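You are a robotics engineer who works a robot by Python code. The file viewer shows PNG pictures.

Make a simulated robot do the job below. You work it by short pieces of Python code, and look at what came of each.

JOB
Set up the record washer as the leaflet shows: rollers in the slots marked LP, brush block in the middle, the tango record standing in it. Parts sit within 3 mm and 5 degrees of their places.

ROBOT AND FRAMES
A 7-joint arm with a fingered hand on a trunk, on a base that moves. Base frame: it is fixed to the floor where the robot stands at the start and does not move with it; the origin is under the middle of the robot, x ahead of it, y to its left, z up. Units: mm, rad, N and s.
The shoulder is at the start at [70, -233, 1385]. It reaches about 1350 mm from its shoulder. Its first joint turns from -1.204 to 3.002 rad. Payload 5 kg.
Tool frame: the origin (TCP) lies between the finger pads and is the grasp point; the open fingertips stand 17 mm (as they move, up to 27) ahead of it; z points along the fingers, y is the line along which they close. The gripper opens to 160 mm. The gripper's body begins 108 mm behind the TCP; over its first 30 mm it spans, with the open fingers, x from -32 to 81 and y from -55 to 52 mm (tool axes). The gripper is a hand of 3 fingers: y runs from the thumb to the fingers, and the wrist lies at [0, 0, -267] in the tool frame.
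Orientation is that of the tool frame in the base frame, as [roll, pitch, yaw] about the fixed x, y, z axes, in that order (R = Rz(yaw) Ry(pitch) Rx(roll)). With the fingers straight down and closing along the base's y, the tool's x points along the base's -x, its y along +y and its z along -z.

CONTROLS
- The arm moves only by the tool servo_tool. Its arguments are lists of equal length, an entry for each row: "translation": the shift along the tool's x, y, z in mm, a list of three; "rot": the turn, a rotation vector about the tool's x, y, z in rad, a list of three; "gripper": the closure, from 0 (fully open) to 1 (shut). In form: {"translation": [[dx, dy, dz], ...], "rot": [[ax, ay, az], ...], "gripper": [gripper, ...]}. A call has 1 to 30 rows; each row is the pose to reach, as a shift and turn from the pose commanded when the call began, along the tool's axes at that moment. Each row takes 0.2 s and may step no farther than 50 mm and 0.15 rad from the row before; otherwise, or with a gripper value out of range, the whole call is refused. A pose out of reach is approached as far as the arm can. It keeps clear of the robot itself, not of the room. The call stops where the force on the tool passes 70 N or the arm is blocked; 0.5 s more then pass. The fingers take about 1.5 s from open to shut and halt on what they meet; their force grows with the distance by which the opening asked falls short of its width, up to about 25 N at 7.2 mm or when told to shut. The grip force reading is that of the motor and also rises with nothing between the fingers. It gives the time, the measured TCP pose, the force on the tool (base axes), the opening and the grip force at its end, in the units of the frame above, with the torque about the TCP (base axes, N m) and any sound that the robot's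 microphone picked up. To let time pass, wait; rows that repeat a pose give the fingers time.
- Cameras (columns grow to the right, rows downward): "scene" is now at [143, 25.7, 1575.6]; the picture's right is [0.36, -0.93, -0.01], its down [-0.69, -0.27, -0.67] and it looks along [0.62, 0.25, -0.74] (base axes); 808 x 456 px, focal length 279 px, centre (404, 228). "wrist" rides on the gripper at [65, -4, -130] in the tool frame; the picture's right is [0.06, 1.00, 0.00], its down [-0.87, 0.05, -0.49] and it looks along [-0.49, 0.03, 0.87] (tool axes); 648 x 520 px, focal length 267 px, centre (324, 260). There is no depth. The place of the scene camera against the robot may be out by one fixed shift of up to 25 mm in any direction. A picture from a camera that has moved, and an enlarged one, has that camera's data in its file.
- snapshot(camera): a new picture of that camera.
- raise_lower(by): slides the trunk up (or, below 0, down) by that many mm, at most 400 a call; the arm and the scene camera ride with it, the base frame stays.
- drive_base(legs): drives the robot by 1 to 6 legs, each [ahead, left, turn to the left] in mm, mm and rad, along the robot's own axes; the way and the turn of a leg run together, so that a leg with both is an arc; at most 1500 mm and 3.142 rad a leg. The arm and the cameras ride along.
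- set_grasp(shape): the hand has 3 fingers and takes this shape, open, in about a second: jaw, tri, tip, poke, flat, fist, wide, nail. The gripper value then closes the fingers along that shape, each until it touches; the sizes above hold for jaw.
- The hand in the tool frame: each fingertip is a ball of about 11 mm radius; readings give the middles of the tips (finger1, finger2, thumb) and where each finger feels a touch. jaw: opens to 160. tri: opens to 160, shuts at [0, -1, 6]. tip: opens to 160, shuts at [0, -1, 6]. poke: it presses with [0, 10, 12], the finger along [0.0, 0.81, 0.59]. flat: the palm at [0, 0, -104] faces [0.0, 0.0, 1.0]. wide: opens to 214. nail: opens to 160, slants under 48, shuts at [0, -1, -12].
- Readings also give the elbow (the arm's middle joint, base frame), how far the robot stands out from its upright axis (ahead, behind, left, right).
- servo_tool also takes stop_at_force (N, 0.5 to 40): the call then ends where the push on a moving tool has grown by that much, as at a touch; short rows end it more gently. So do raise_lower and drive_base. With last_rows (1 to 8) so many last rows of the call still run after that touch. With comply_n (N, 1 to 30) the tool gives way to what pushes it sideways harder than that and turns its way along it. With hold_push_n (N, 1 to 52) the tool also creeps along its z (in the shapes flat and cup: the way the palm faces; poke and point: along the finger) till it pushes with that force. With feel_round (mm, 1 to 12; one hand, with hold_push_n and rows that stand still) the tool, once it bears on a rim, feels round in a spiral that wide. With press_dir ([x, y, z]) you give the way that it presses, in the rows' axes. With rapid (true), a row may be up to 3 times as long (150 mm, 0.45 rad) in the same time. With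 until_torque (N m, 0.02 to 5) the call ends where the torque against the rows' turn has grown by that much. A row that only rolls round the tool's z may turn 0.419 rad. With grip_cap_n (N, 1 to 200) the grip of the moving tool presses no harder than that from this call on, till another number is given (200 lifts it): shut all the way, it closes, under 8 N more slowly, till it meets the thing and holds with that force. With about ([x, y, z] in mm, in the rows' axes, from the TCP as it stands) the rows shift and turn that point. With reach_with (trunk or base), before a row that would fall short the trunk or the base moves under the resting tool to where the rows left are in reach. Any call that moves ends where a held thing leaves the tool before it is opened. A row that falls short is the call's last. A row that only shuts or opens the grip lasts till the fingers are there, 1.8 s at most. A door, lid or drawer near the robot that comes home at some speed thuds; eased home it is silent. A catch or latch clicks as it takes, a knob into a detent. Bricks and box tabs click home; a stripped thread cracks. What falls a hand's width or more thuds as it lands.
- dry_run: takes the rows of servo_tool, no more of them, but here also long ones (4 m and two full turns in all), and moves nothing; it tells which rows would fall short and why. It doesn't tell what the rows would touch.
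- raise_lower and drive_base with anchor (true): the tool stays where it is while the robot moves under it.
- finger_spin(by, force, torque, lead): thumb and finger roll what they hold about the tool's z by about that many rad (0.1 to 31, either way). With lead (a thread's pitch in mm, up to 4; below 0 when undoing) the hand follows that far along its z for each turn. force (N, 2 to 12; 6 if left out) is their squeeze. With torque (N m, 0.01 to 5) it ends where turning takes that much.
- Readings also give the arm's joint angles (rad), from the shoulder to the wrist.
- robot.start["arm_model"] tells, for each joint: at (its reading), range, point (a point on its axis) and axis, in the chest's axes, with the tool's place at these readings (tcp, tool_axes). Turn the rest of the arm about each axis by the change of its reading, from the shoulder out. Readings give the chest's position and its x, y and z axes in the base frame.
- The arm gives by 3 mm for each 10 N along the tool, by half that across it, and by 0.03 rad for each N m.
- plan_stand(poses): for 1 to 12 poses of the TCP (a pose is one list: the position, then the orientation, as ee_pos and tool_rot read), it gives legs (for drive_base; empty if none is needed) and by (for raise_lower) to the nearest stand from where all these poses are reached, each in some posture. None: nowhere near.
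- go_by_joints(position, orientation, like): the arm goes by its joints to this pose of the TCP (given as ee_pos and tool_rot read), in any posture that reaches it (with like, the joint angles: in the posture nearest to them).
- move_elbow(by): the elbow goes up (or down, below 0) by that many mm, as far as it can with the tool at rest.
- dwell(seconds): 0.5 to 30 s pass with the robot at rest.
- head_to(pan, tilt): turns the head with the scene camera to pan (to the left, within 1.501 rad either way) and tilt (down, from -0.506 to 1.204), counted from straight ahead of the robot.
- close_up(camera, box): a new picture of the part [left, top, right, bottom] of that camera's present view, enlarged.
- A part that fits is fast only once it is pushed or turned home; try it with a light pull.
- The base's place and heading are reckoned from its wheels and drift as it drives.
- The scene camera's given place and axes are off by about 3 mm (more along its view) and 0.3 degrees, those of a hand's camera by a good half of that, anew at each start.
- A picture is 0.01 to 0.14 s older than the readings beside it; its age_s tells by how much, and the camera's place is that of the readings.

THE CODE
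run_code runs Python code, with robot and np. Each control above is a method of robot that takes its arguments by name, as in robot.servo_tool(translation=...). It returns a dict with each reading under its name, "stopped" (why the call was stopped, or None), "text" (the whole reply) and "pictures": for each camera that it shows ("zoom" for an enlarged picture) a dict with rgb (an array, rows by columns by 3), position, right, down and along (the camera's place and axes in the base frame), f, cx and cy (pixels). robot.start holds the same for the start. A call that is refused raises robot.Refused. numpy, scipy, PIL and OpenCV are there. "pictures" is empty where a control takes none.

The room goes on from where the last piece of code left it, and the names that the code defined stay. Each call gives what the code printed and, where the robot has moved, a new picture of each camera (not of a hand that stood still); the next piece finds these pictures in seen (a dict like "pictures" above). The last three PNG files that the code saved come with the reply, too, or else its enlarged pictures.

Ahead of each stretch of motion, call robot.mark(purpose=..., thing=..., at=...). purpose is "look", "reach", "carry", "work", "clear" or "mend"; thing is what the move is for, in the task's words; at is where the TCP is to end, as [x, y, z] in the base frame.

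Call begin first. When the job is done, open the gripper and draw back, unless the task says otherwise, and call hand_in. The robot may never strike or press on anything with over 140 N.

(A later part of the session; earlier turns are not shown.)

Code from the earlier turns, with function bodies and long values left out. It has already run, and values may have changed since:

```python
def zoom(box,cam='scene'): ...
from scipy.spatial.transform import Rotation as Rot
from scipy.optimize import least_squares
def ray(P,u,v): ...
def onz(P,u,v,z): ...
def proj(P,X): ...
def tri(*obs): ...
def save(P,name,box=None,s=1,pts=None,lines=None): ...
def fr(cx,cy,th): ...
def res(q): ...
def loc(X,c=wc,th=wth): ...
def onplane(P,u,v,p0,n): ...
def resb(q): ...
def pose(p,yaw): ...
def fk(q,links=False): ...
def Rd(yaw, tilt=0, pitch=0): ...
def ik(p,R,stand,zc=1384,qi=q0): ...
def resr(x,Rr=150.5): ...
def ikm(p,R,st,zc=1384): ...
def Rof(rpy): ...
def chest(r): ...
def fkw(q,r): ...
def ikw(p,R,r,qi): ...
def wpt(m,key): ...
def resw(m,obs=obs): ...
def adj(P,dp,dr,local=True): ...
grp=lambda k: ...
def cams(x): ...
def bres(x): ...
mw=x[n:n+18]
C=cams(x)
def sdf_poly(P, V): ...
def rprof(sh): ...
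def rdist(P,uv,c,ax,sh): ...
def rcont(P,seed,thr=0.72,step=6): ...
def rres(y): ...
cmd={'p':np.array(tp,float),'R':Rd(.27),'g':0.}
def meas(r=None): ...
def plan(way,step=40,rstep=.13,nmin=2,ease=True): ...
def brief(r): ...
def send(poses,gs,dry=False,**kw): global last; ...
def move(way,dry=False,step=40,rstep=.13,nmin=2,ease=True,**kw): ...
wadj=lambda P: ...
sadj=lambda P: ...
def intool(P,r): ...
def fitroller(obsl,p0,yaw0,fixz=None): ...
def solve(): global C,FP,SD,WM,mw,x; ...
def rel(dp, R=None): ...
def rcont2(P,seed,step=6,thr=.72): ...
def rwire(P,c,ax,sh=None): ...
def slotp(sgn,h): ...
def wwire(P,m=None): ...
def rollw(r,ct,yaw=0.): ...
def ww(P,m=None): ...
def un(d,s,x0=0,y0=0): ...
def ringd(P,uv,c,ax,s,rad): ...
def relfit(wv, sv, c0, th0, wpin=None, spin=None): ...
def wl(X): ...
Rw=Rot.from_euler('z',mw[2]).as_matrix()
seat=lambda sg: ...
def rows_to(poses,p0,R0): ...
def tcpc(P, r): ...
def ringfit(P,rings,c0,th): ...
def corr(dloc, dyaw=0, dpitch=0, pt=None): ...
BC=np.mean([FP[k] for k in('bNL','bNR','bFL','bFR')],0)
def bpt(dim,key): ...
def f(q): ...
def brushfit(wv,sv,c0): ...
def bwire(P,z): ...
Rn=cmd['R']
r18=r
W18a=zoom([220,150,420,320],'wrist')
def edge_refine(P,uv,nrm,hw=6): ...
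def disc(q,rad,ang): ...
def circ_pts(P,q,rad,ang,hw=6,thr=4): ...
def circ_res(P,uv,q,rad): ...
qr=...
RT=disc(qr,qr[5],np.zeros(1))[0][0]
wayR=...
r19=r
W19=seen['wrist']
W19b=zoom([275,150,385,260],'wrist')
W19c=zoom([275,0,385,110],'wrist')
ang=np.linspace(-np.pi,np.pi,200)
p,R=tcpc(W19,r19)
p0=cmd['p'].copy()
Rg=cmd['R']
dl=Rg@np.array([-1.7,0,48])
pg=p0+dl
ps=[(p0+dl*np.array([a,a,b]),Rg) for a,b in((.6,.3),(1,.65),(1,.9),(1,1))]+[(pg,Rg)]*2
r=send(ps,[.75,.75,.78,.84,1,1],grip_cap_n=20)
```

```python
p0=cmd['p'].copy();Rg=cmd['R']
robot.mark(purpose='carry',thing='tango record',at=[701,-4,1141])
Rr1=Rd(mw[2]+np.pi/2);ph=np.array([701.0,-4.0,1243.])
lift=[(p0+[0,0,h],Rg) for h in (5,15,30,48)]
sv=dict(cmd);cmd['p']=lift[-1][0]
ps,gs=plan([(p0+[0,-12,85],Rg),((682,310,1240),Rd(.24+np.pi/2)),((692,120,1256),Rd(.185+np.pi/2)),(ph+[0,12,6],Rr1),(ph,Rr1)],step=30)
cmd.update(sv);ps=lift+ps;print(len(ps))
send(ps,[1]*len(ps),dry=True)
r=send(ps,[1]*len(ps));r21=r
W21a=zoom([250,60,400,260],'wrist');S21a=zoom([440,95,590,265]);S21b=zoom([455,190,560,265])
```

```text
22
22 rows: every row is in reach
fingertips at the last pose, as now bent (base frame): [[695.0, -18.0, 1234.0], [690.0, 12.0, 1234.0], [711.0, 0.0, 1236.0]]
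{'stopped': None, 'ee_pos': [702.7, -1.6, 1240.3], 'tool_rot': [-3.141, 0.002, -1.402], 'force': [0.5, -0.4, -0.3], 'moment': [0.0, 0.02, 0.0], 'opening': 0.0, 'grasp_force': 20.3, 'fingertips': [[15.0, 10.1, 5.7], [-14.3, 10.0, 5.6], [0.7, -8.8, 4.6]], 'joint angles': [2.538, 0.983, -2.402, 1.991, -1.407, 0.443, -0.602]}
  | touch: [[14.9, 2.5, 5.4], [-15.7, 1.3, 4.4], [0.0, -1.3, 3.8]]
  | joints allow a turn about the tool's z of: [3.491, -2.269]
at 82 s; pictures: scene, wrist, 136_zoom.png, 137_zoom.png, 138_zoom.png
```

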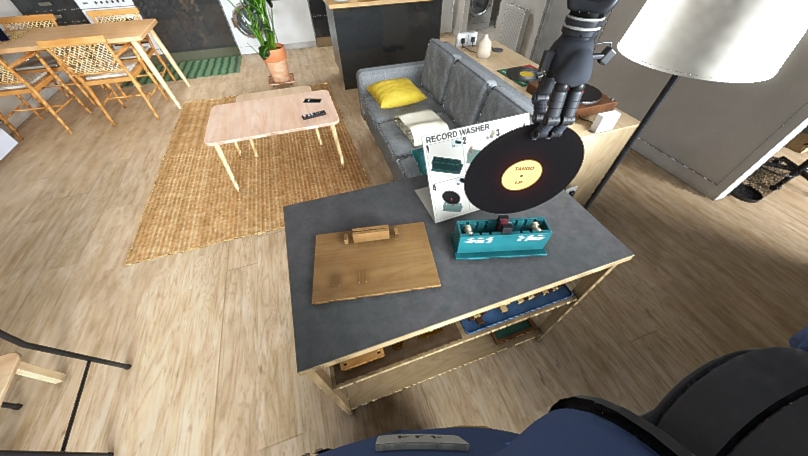

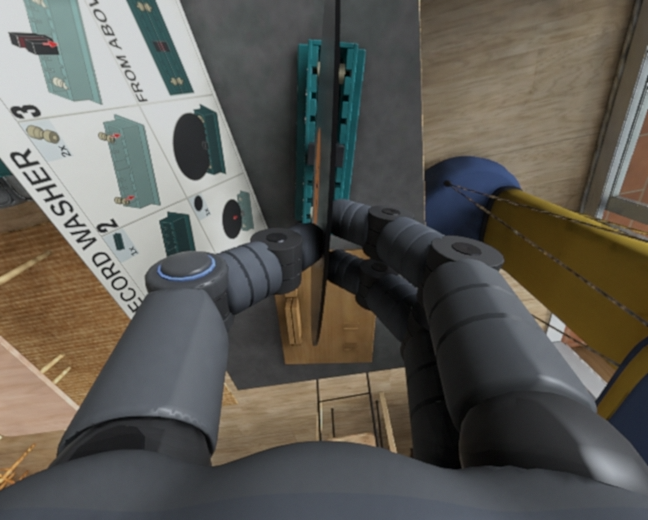

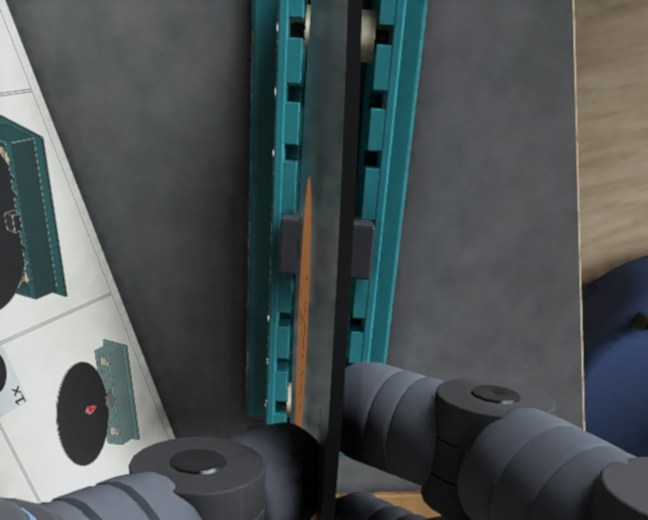

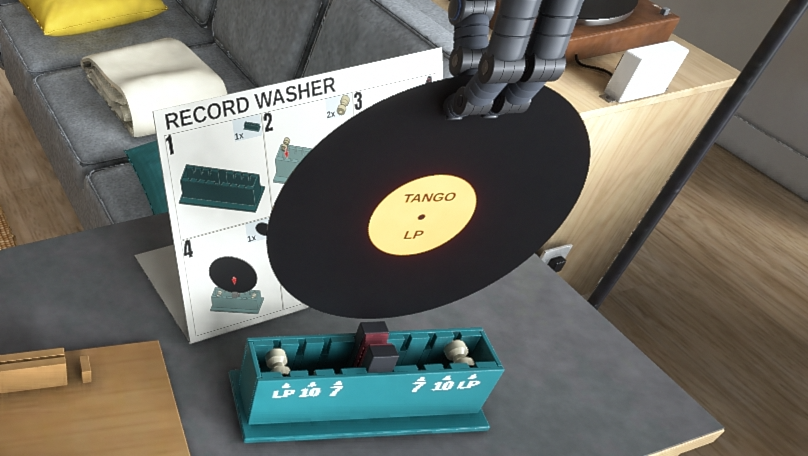

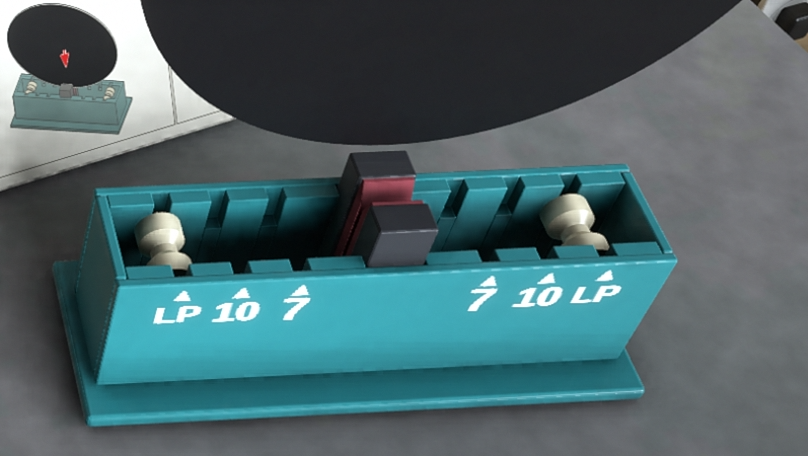

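```python
W21=seen['wrist'];W21b=zoom([275,25,385,125],'wrist');W21c=zoom([275,115,385,215],'wrist');W21d=zoom([265,260,375,360],'wrist')
```

```text
at 82 s; pictures: 140_zoom.png, 141_zoom.png, 142_zoom.png
```

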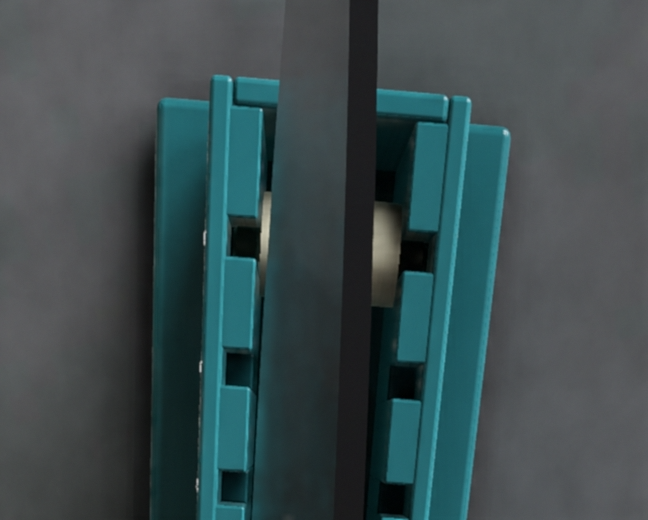

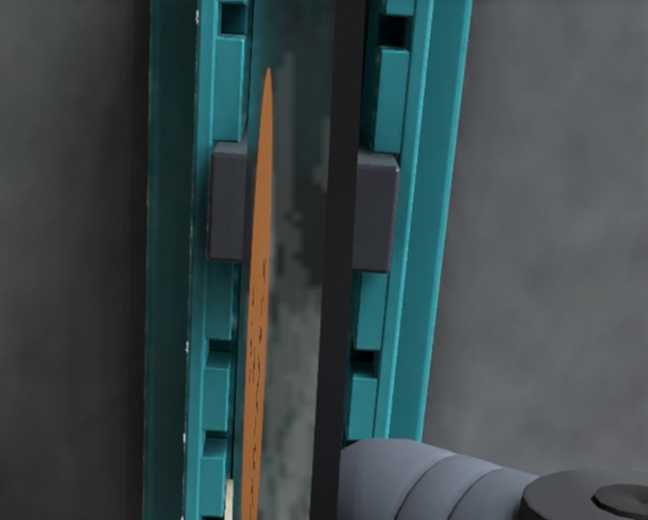

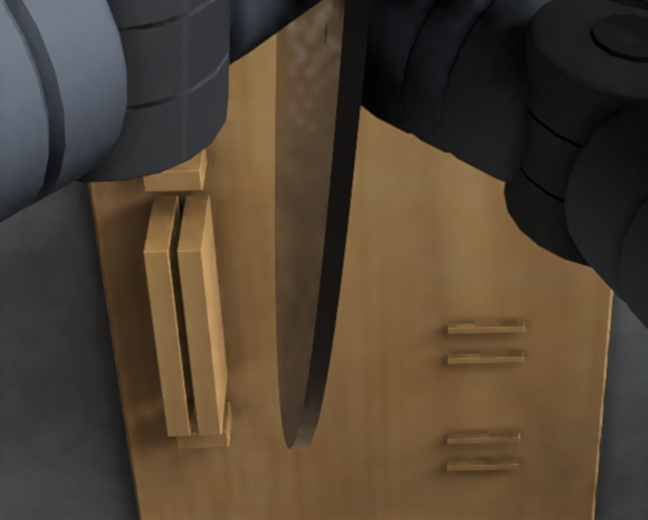

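```python
def curve_d(P,uv,q,rad,off):
    ang=np.linspace(-np.pi,np.pi,361);X,n=disc(q,rad,ang);X=X+off*n
    Q=proj(P,X);uv=np.array(uv,float);A=Q[:-1];E=Q[1:]-A
    w=uv[:,None]-A;t=np.clip((w*E).sum(-1)/(E*E).sum(-1),0,1);D=w-t[...,None]*E;d=np.linalg.norm(D,axis=-1);k=d.argmin(1);i=np.arange(len(uv))
    return d[i,k]*np.sign(E[k,0]*D[i,k,1]-E[k,1]*D[i,k,0])
def recfit(wv,sv,q0_,sres):
    # wv: (P, washer pts, far-face pts, near-face pts); sv: (P, washer pts); sres: (P, ang range, radius, offset)
    def cam(z,P,w): return adj(wadj(P),z[:3],z[3:6]) if w else adj(sadj(P),z[6:9],z[9:12])
    z=np.r_[np.zeros(12),q0_,2.3,149.5];SO=[]
    for it in range(3):
        def f(z):
            q=z[12:17];R=[]
            for P,o,ff,nf in wv:
                Q=cam(z,P,1);R+=[proj(Q,wpt(mw,k))-uv for k,uv in o.items()]
                if ff:R.append(curve_d(Q,ff,q,z[18],z[17]/2)/1.5)
                if nf:R.append(curve_d(Q,nf,q,z[18],-z[17]/2)/1.5)
            for P,o in sv: R+=[proj(cam(z,P,0),wpt(mw,k))-uv for k,uv in o.items()]
            for P,uv,rad in SO: R.append(curve_d(cam(z,P,0),uv,q,rad or z[18],-z[17]/2))
            if it==0: R+=[proj(cam(z,sres[0][0],0),q[:3])-hole_uv]
            R+=[z[:3]/3,z[3:6]/.004,z[6:9]/4,z[9:12]/.003,[(z[17]-2.3)/.5,(z[18]-149.5)/.5]]
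            return np.concatenate(R)
        s=least_squares(f,z,loss='soft_l1',x_scale='jac');z=s.x
        SO=[(P,circ_pts(cam(z,P,0),z[12:17],rad or z[18],np.linspace(a0,a1,25),6),rad) for P,(a0,a1),rad in sres]
    q=z[12:17];sd=np.sqrt(np.diag(np.linalg.inv(s.jac.T@s.jac)))
    print('wrist',z[:3],z[3:6]*1e3,'scene',z[6:9],z[9:12]*1e3,'t,R',z[17:],'res',np.abs(s.fun).mean())
    print('centre',wl(q[:3]),sd[12:15],'yaw err',round(q[3]-mw[2],4),'lean',round(q[4],4),sd[15:17]*1e3,'bottom',wl(disc(q,z[18],np.array([np.pi]))[0][0]),'top',wl(disc(q,z[18],np.array([0]))[0][0]))
    return z,cam
wv=[(W21b,{('f',0):(262,109),('f',1):(257,217),('f',2):(256,259),('f',3):(251,349),('f',4):(250,388),('f',5):(246,471),('f',6):(245,505),('n',0):(416,122),('n',1):(408,231),('n',2):(403,271),('n',3):(396,361),('n',4):(393,400),('n',5):(386,482),('F',-1):(211,75),('N',-1):(472,97)},
  [(286,0),(279,95),(269,220),(258,400),(251,510),(350,0),(346,150),(342,300),(335,510)],[(378,0),(376,100),(371,300),(365,510)]),
 (W21c,{('f',6):(245,36),('f',7):(240,141),('n',6):(381,47),('n',7):(374,151),('n',9):(353,347),('n',10):(353,376),('f',9):(231,339),('f',10):(229,353),('f',11):(226,431)},[(247,150),(243,260),(334,0),(328,150),(320,330),(310,510)],[(365,0),(358,150),(352,270),(343,440)]),
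 (W21d,{},[(276,50),(275,200),(278,370),(344,5),(330,170),(314,340)],[(361,100),(345,260),(325,390)])]
oS21={('n',15):(127,266),('n',14):(171,265),('n',13):(190,263),('n',12):(230,262),('n',11):(248,261),('n',10):(289,260),('n',9):(307,258),('n',8):(362,256),('n',7):(424,253),('n',6):(477,251),('n',5):(495,250),('n',4):(535,248),('n',3):(552,247),('n',2):(592,245),('n',1):(610,244),('n',0):(656,242),('N',1):(118,283),('N',-1):(678,259),('F',1):(95,189),('F',-1):(626,164)}
hole_uv=np.array([421.5,217])
zr,camr=recfit(wv,[(S21b,oS21)],[710,-2,1110,.165,.06],[(S21a,(-3.1,3.1),50),(S21a,(.6,5.6),None),(S21b,(2.4,3.9),None)])
ang=np.linspace(-np.pi,np.pi,200);q=zr[12:17];X,n=disc(q,zr[18],ang)
P=camr(zr,W21c,1);save(W21c,'a.png',s=1.3,lines=ww(P)+[proj(P,X+n*zr[17]/2),proj(P,X-n*zr[17]/2)])
for uv in[(213,153),(400,167),(208,259),(388,272)]: print('brush top',wl(onz(P,*uv,mw[3]+25.5)))
P=camr(zr,S21a,0);save(S21a,'c.png',s=1.3,lines=ww(P)+[proj(P,X),proj(P,disc(q,50,ang)[0])])
```

```text
wrist [-3.5   1.34 -2.24] [-0.67  0.09 -2.  ] scene [ 3.29  0.9  -0.17] [ 0.18 -0.53 -1.03] t,R [  2.46 150.02] res 0.6495962832183519
centre [  8.72   3.24 193.36] [0.56 0.44 0.47] yaw err 0.0009 lean 0.0474 [1.33 2.65] bottom [15.83  3.25 43.52] top [  1.61   3.24 343.21]
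brush top [ 27.15 -14.61  25.5 ]
brush top [-26.95 -14.5   25.5 ]
brush top [27.51 14.68 25.5 ]
brush top [-26.43  14.78  25.5 ]
at 82 s; pictures: a.png, c.png
```

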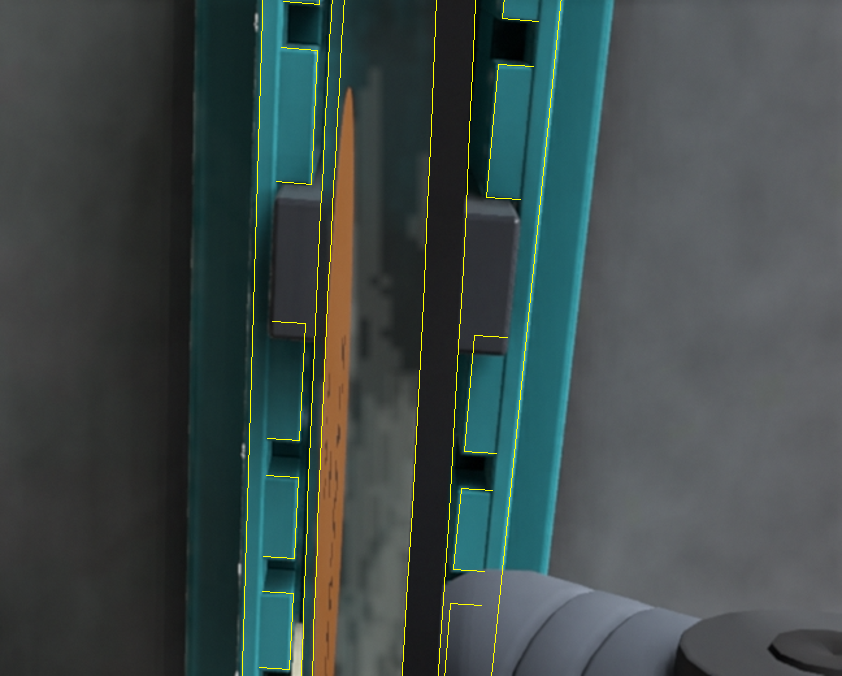

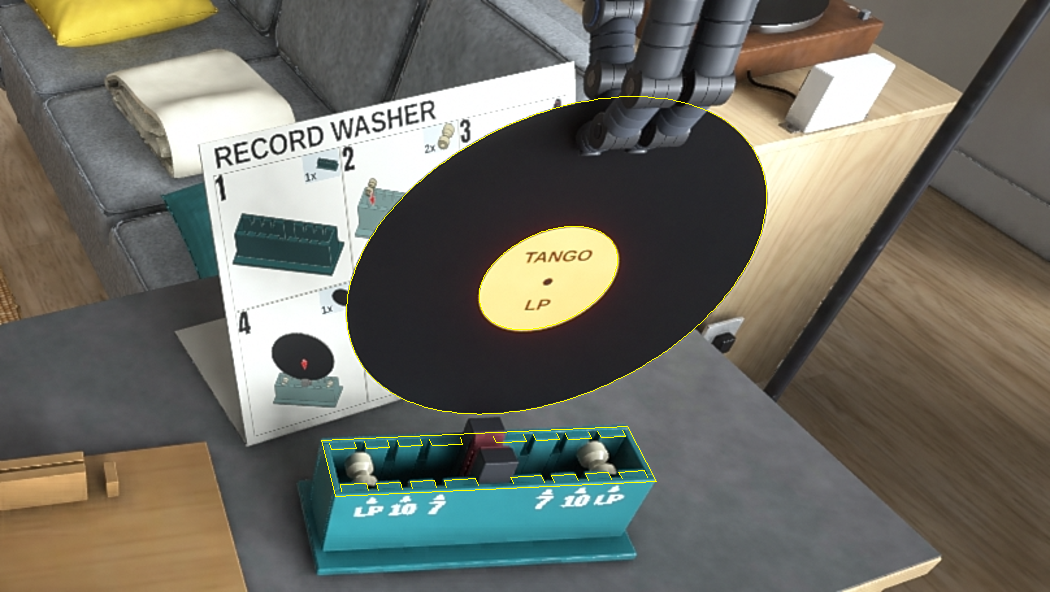

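```python
cg=np.array([0,0,5.])
Rn=Rot.from_rotvec(Rw@np.array([0,.048,0])).as_matrix()@cmd['R']
pn=cmd['p']+cmd['R']@cg+Rw@np.array([-2.4,-3.2,-10.5])-Rn@cg
ps,gs=plan([(pn,Rn)],nmin=4);send(ps,gs,dry=True)
r=send(ps,gs,stop_at_force=3);r22=r
W22b=zoom([275,25,385,125],'wrist');W22c=zoom([275,115,385,215],'wrist');S22a=zoom([440,95,590,265]);S22b=zoom([455,190,560,265]);W22d=zoom([265,260,375,360],'wrist')
save(W22b,'a.png');save(W22c,'b.png');save(S22b,'c.png')
```

```text
4 rows: every row is in reach
fingertips at the last pose, as now bent (base frame): [[693.0, -21.0, 1224.0], [688.0, 8.0, 1224.0], [709.0, -3.0, 1225.0]]
{'stopped': None, 'ee_pos': [699.5, -5.3, 1229.4], 'tool_rot': [3.096, 0.004, -1.403], 'force': [0.6, 0.3, -1.3], 'moment': [0.04, 0.02, 0.02], 'opening': 0.0, 'grasp_force': 19.9, 'fingertips': [[15.0, 10.1, 5.7], [-14.3, 10.0, 5.6], [0.7, -8.8, 4.6]], 'joint angles': [2.515, 0.977, -2.409, 1.97, -1.415, 0.471, -0.623]}
  | touch: [[14.9, 2.1, 5.6], [-14.2, 1.9, 5.0], [-0.2, -0.5, 4.4]]
  | joints allow a turn about the tool's z of: [3.491, -2.269]
at 83 s; pictures: scene, wrist, a.png, b.png, c.png
```

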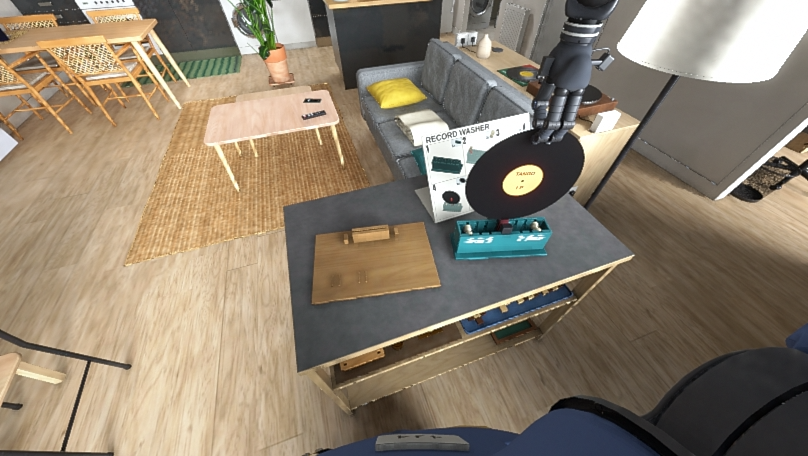

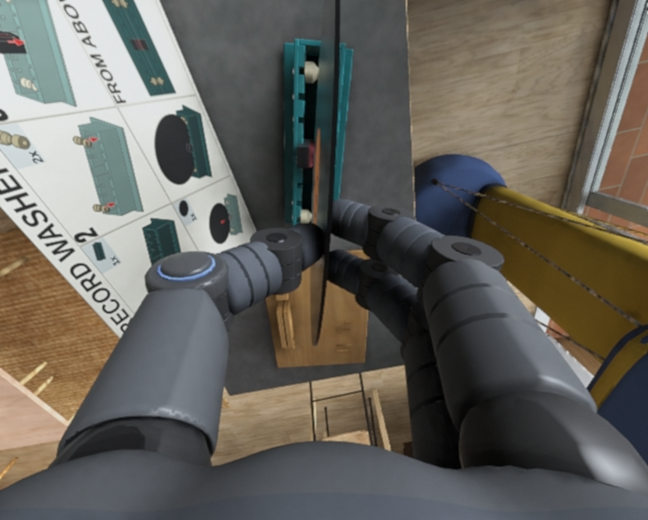

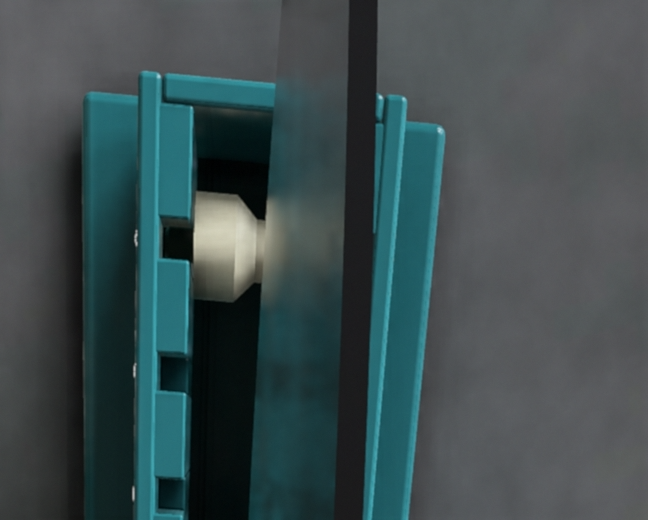

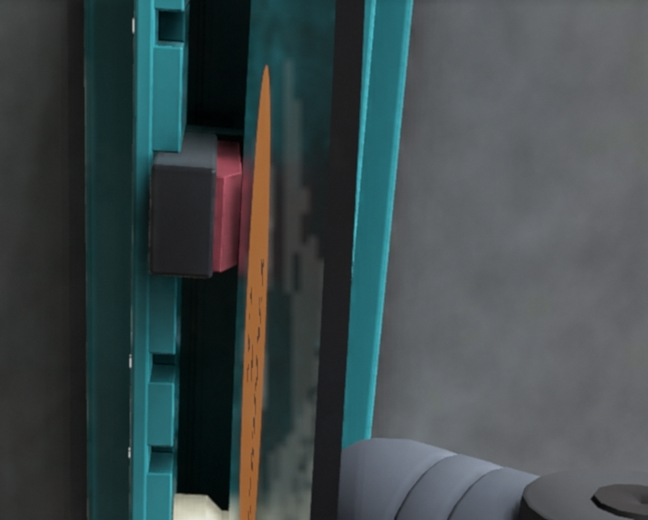

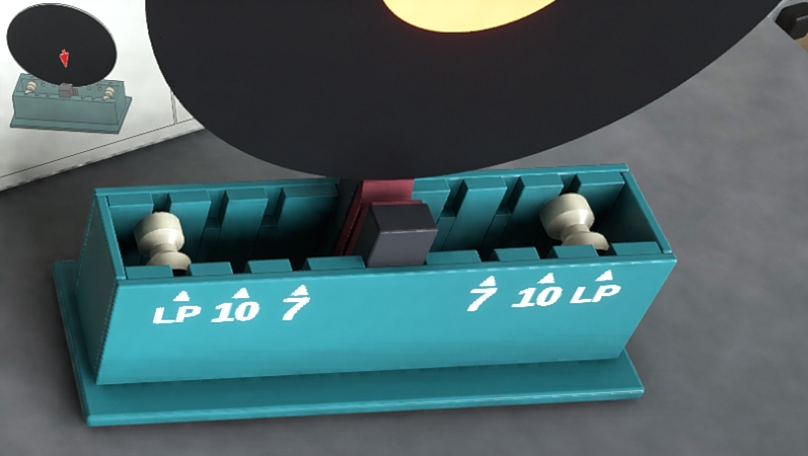

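```python
wv=[(W22b,{('f',0):(193,106),('f',1):(191,220),('f',2):(190,261),('f',3):(187,354),('f',4):(187,393),('f',5):(184,478),('f',6):(184,513),('F',-1):(139,71),('N',-1):(408,96)},
  [(282,0),(275,95),(265,230),(255,390),(249,510),(350,0),(346,150),(342,300),(335,510)],[(378,0),(376,100),(371,300),(365,510)]),
 (W22c,{('f',6):(184,43),('f',7):(180,152),('f',10):(174,367),('f',11):(172,446)},[(249,10),(243,140),(235,330),(230,480),(334,0),(328,150),(320,330),(310,510)],[(365,0),(358,150),(352,270),(343,440)])]
oS22={k:v for k,v in oS21.items()}
hole_uv=proj(sadj(S22a),fr(*mw[:3])((0,0,mw[3]+183)))
zr,camr=recfit(wv,[(S22b,oS22)],[703,-4,1098,.165,.0],[(S22a,(-3.1,3.1),50),(S22a,(.6,2.6),None),(S22a,(3.7,5.6),None),(S22b,(2.2,3.0),None),(S22b,(3.4,4.1),None)])
q=zr[12:17];X,n=disc(q,zr[18],ang)
P=camr(zr,W22c,1);save(W22c,'a.png',s=1.3,lines=ww(P)+[proj(P,X+n*zr[17]/2),proj(P,X-n*zr[17]/2)])
for uv in[(151,165),(215,168),(212,277),(226,178),(222,272)]: print('brush top',wl(onz(P,*uv,mw[3]+25.5)))
P=camr(zr,W22b,1)
for uv in[(237,250),(256,250)]: print('roller',wl(onz(P,*uv,mw[3]-17.6+(12 if uv[0]<240 else 7))))
P=camr(zr,S22a,0);save(S22a,'c.png',s=1.3,lines=ww(P)+[proj(P,X),proj(P,disc(q,50,ang)[0])])
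```

```text
wrist [-2.27 -0.04 -1.82] [ 0.61 -0.06 -0.75] scene [ 3.56  1.   -1.05] [ 0.36 -1.16 -0.99] t,R [  2.44 150.  ] res 0.510266330394617
centre [  0.47   0.1  182.98] [0.49 0.42 0.47] yaw err -0.001 lean 0.0078 [1.67 2.46] bottom [ 1.64  0.1  32.99] top [ -0.7    0.1  332.98]
brush top [ 28.11 -14.63  25.5 ]
brush top [ 10.2  -14.96  25.5 ]
brush top [ 9.91 14.62 25.5 ]
brush top [  7.   -12.53  25.5 ]
brush top [ 7.06 13.05 25.5 ]
roller [   8.14 -107.2    -5.6 ]
roller [   3.   -107.99  -10.6 ]
at 83 s; pictures: a.png, c.png
```

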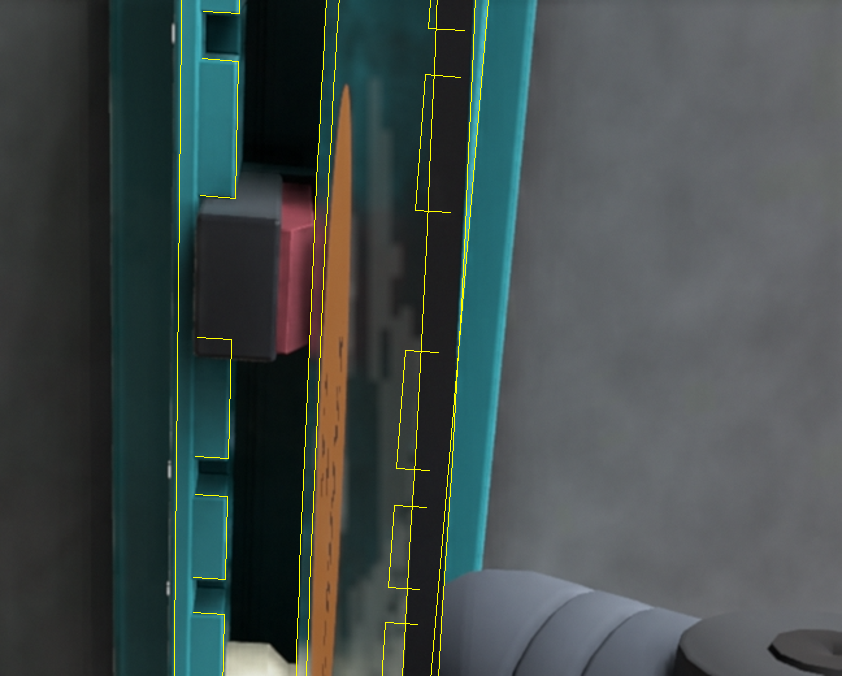

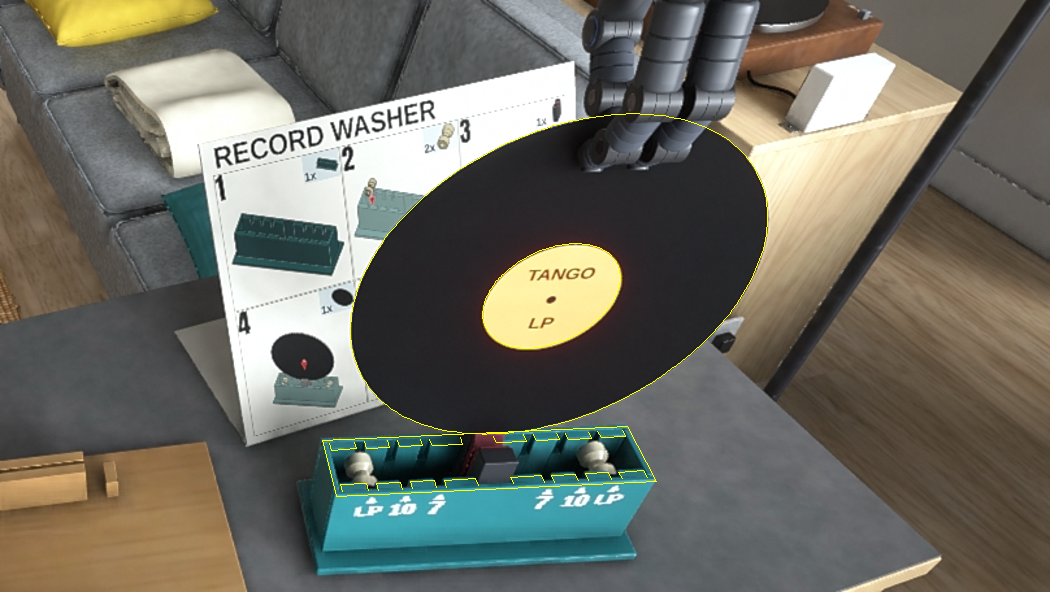

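```python
Rn=Rot.from_rotvec(Rw@np.array([0,.006,0])).as_matrix()@cmd['R']
pn=cmd['p']+cmd['R']@cg+Rw@np.array([.9,0,0])-Rn@cg
ps=[(pn+[0,0,-h],Rn) for h in (5,12,19,26,34,44,54,64,72,78,82,84.5,86.5,88.5,90.5)]
r=send(ps,[1]*len(ps),stop_at_force=5);r23=r
W23b=zoom([265,0,385,110],'wrist');W23c=zoom([265,105,385,215],'wrist');S23a=zoom([440,115,590,265]);S23b=zoom([455,190,560,265])
save(W23b,'a.png');save(W23c,'b.png');save(S23b,'c.png')
```

```text
{'stopped': "stopped in row 3: the force on the tool changed by as much as was asked; the commanded pose now lies on the row's line, as far along as the tool got", 'ee_pos': [702.3, -5.3, 1221.2], 'tool_rot': [3.095, 0.008, -1.402], 'force': [-0.3, 0.7, -0.9], 'moment': [0.01, 0.02, 0.0], 'opening': 0.4, 'grasp_force': 20.3, 'fingertips': [[15.3, 9.4, 4.9], [-14.3, 10.0, 5.6], [0.7, -8.8, 4.6]], 'joint angles': [2.499, 0.979, -2.407, 1.969, -1.408, 0.461, -0.623]}
  | touch: [[16.0, 1.6, 5.5], [-14.8, 1.0, 5.4], [0.1, -1.8, 4.1]]
  | joints allow a turn about the tool's z of: [3.491, -2.269]
  | stopped in row 3: the force on the tool changed by as much as was asked; the commanded pose now lies on the row's line, as far along as the tool got
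at 84 s; pictures: scene, wrist, a.png, b.png, c.png
```

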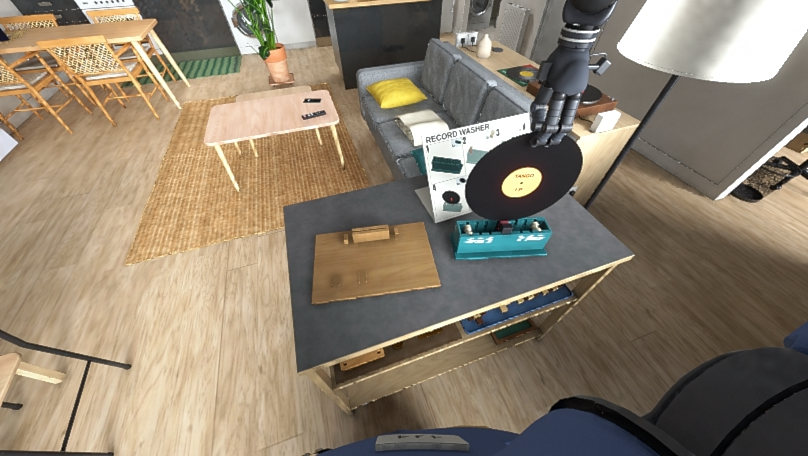

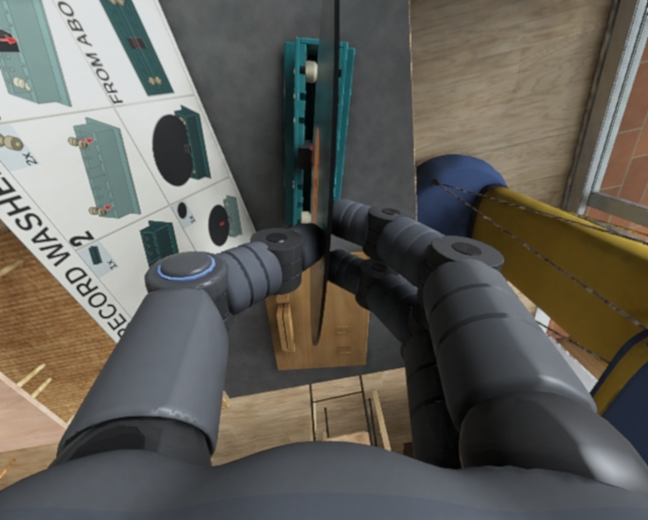

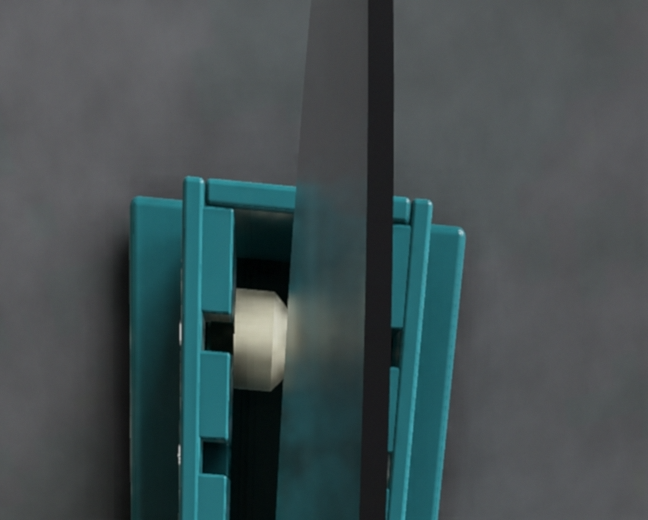

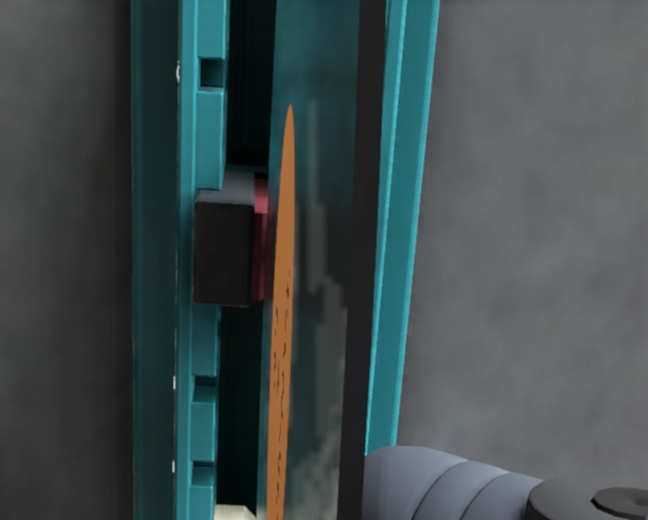

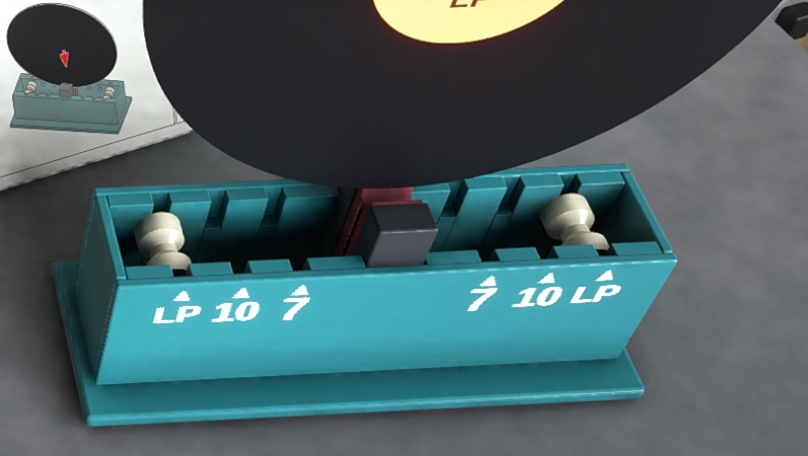

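```python
W23e=zoom([290,125,345,185],'wrist')
wv=[(W23b,{('f',0):(234,210),('f',1):(232,315),('f',2):(230,353),('f',3):(229,440),('f',4):(228,477),('F',-1):(184,176),('N',-1):(433,199)},
  [(311,0),(302,110),(295,200),(287,330),(276,510),(368,0),(367,150),(364,300),(359,510)],[(394,0),(393,150),(392,300),(386,510)]),
 (W23c,{('f',5):(225,58),('f',6):(224,92),('f',7):(220,189),('f',10):(215,388),('f',11):(213,461)},[(276,10),(271,130),(263,350),(258,480),(359,0),(352,200),(345,350),(338,500)],[(385,0),(378,200),(371,350),(365,445)])]
hole_uv=proj(sadj(S23a),fr(*mw[:3])((2,0,mw[3]+175)))
zr,camr=recfit(wv,[(S23b,oS22)],[704,-4,1090,.165,.0],[(S23a,(-3.1,3.1),50),(S23a,(.6,2.6),None),(S23a,(3.7,5.6),None),(S23b,(2.2,3.0),None),(S23b,(3.4,4.1),None)])
q=zr[12:17];X,n=disc(q,zr[18],ang)
P=camr(zr,W23e,1);save(W23e,'a.png',s=1.3,lines=ww(P)+[proj(P,X+n*zr[17]/2),proj(P,X-n*zr[17]/2)])
P=camr(zr,W23c,1)
for uv in[(195,203),(253,207),(249,306),(268,212)]: print('brush top',wl(onz(P,*uv,mw[3]+25.5)))
for P,rr_ in((W22b,r22),(W23b,r23)):
    M=np.stack([P['right'],P['down'],P['along']],1);print(P['position'],M.ravel()*1000,tcpc(P,rr_)[0])
# felt profile from the earlier side view
Pq=C['W3c'];Rz=Rot.from_euler('z',.267).as_matrix()
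for uv in[(124,302),(126,314),(212,311),(455,182),(168,404),(167,395),(218,329),(458,196)]: print('felt',Rz.T@(onplane(Pq,*uv,BC+Rz[:,1]*13.3,Rz[:,1])-BC))
```

```text
wrist [-2.89 -1.26 -3.13] [1.95 1.21 0.29] scene [ 4.01  1.76 -1.55] [ 1.27 -1.88 -1.05] t,R [  2.41 150.35] res 0.5213553758472028
centre [  3.35  -1.34 173.45] [0.5  0.41 0.48] yaw err 0.0025 lean 0.0103 [1.76 2.6 ] bottom [ 4.9  -1.34 23.11] top [  1.81  -1.35 323.78]
brush top [ 27.97 -14.47  25.5 ]
brush top [ 10.45 -14.41  25.5 ]
brush top [10.52 14.66 25.5 ]
brush top [  5.85 -13.28  25.5 ]
[ 721.7  -69.8 1360.5] [-972.6 -176.7 -150.6 -228.1  848.8  476.9   43.5  498.2 -865.9] [ 700.54   -7.27 1230.01]
[ 723.8  -68.1 1350.6] [-972.7 -175.4 -152.5 -228.   848.1  478.3   45.4  500.  -864.9] [ 702.36   -5.1  1220.38]
felt [-8.59 13.3  -1.01]
felt [-6.94 13.3  -0.5 ]
felt [ -1.44  13.3  -12.87]
felt [ -1.27  13.3  -84.65]
felt [ 8.05 13.3  -0.07]
felt [ 6.73 13.3  -0.54]
felt [  1.65  13.3  -12.56]
felt [  2.14  13.3  -84.47]
at 84 s; pictures: a.png
```

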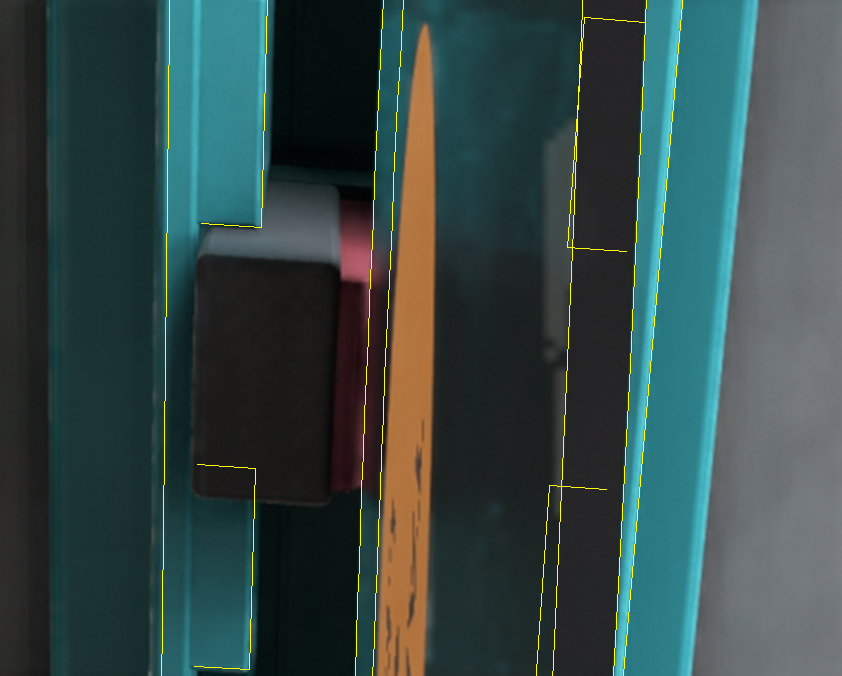

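```python
cmd['R']=Rn
Rn=Rot.from_rotvec(Rw@np.array([0,.010,0])).as_matrix()@cmd['R']
pn=cmd['p']+cmd['R']@cg+Rw@np.array([-1.1,1.0,0])-Rn@cg
ps=[(pn+[0,0,-h],Rn) for h in (0,1,3,5.5)]
r=send(ps,[1]*len(ps),stop_at_force=3);r24=r
W24b=zoom([265,0,385,110],'wrist');W24c=zoom([265,105,385,215],'wrist');S24a=zoom([440,115,590,265]);S24b=zoom([455,190,560,265])
save(W24b,'a.png');save(W24c,'b.png');save(S24b,'c.png')
P=W24b;M=np.stack([P['right'],P['down'],P['along']],1);print(P['position'],M.ravel()*1000,tcpc(P,r)[0])
```

```text
{'stopped': None, 'ee_pos': [701.1, -4.4, 1215.2], 'tool_rot': [3.086, 0.008, -1.402], 'force': [0.1, -1.0, -1.8], 'moment': [0.0, -0.02, -0.02], 'opening': 0.0, 'grasp_force': 20.0, 'fingertips': [[15.5, 10.9, 5.7], [-14.3, 10.0, 5.6], [0.7, -8.8, 4.6]], 'joint angles': [2.489, 0.979, -2.405, 1.969, -1.405, 0.463, -0.621]}
  | touch: [[15.4, 2.7, 4.5], [-14.6, 2.1, 5.3], [-0.4, -1.2, 5.0]]
  | joints allow a turn about the tool's z of: [3.491, -2.269]
[ 724.4  -68.  1345.9] [-971.9 -170.3 -162.7 -228.5  848.7  476.9   56.8  500.7 -863.8] [ 701.8    -5.19 1215.78]
at 86 s; pictures: scene, wrist, a.png, b.png, c.png
```

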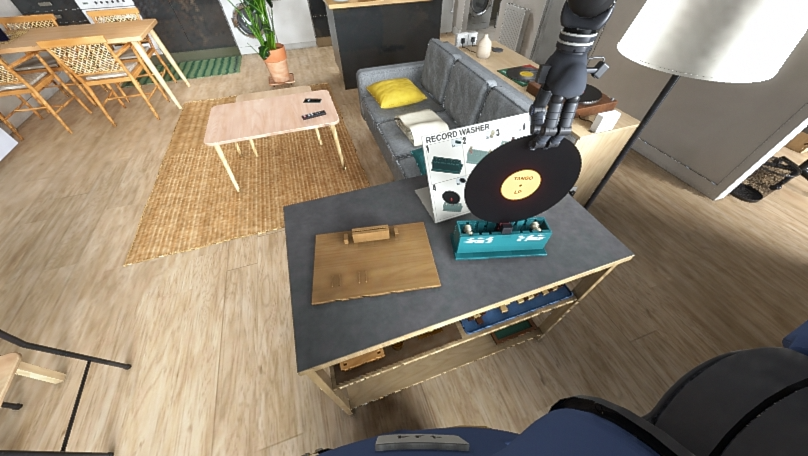

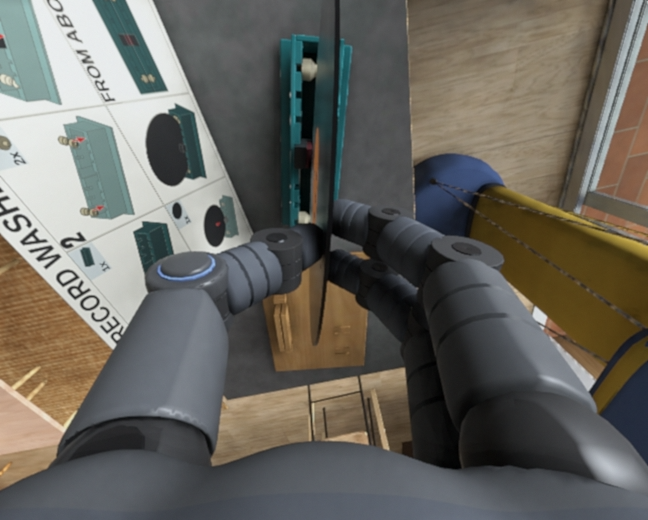

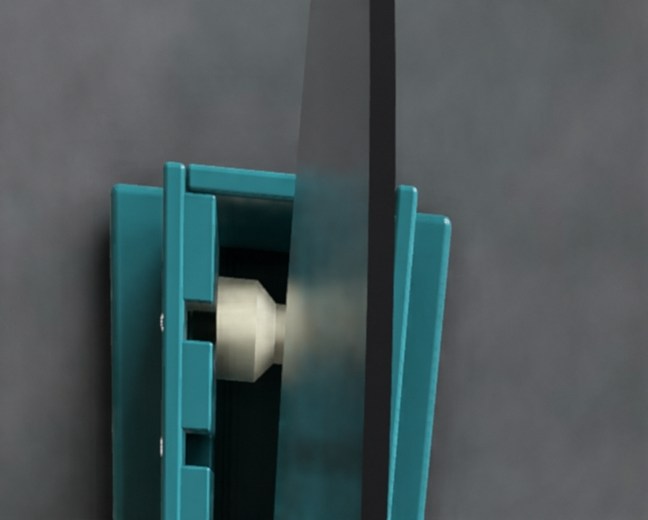

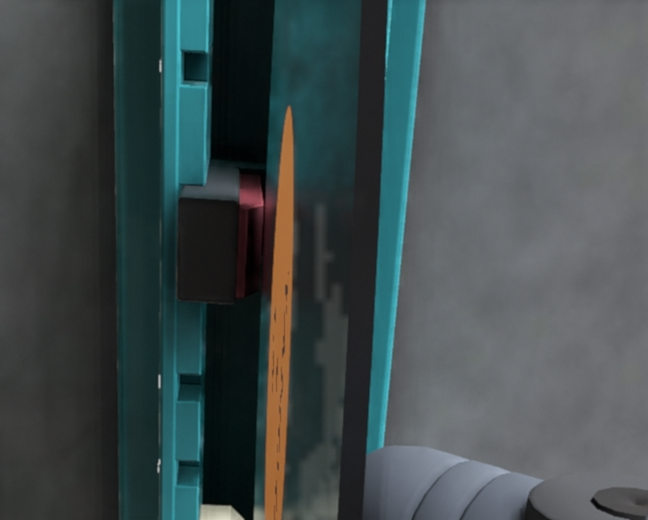

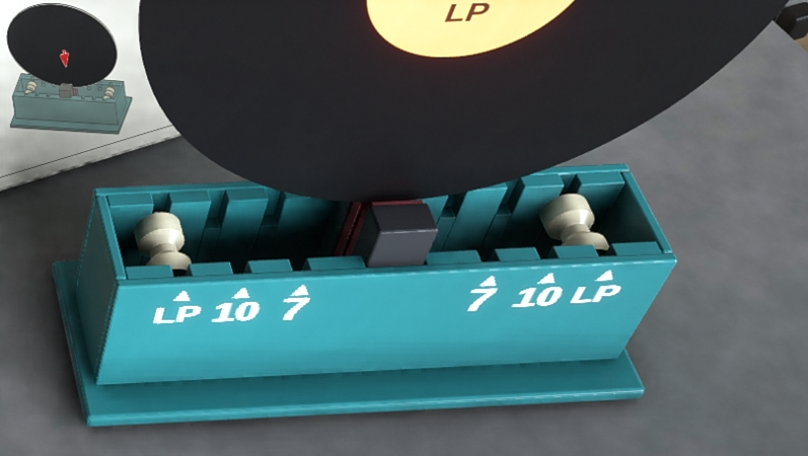

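```python
pn=cmd['p']+Rw@np.array([.2,0,0]);Rn=cmd['R']
ps=[(pn+[0,0,-h],Rn) for h in (2.5,5,8,12,18,26,34,42,50,58,64,68,70.5,72.5,74.5,76.5)]
r=send(ps,[1]*len(ps),stop_at_force=5);r25=r
W25b=zoom([265,0,385,110],'wrist');W25c=zoom([265,105,385,215],'wrist');S25a=zoom([440,125,590,265]);S25b=zoom([455,190,560,265])
save(W25b,'a.png');save(W25c,'b.png');save(S25a,'c.png')
print(tcpc(W25b,r)[0])
```

```text
{'stopped': "stopped in row 16: the force on the tool changed by as much as was asked; the commanded pose now lies on the row's line, as far along as the tool got", 'ee_pos': [701.5, -3.4, 1143.5], 'tool_rot': [3.084, 0.006, -1.402], 'force': [0.6, -0.1, -0.7], 'moment': [-0.01, 0.01, 0.01], 'opening': 0.0, 'grasp_force': 19.8, 'fingertips': [[15.5, 10.9, 5.7], [-14.3, 10.0, 5.6], [0.7, -8.8, 4.6]], 'joint angles': [2.388, 1.004, -2.417, 1.995, -1.325, 0.365, -0.586]}
  | touch: [[15.1, 1.7, 5.1], [-15.1, 1.7, 5.6], [-0.5, -1.2, 5.5]]
  | joints allow a turn about the tool's z of: [3.491, -2.269]
  | stopped in row 16: the force on the tool changed by as much as was asked; the commanded pose now lies on the row's line, as far along as the tool got
[ 701.98   -4.   1143.48]
at 90 s; pictures: scene, wrist, a.png, b.png, c.png
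```

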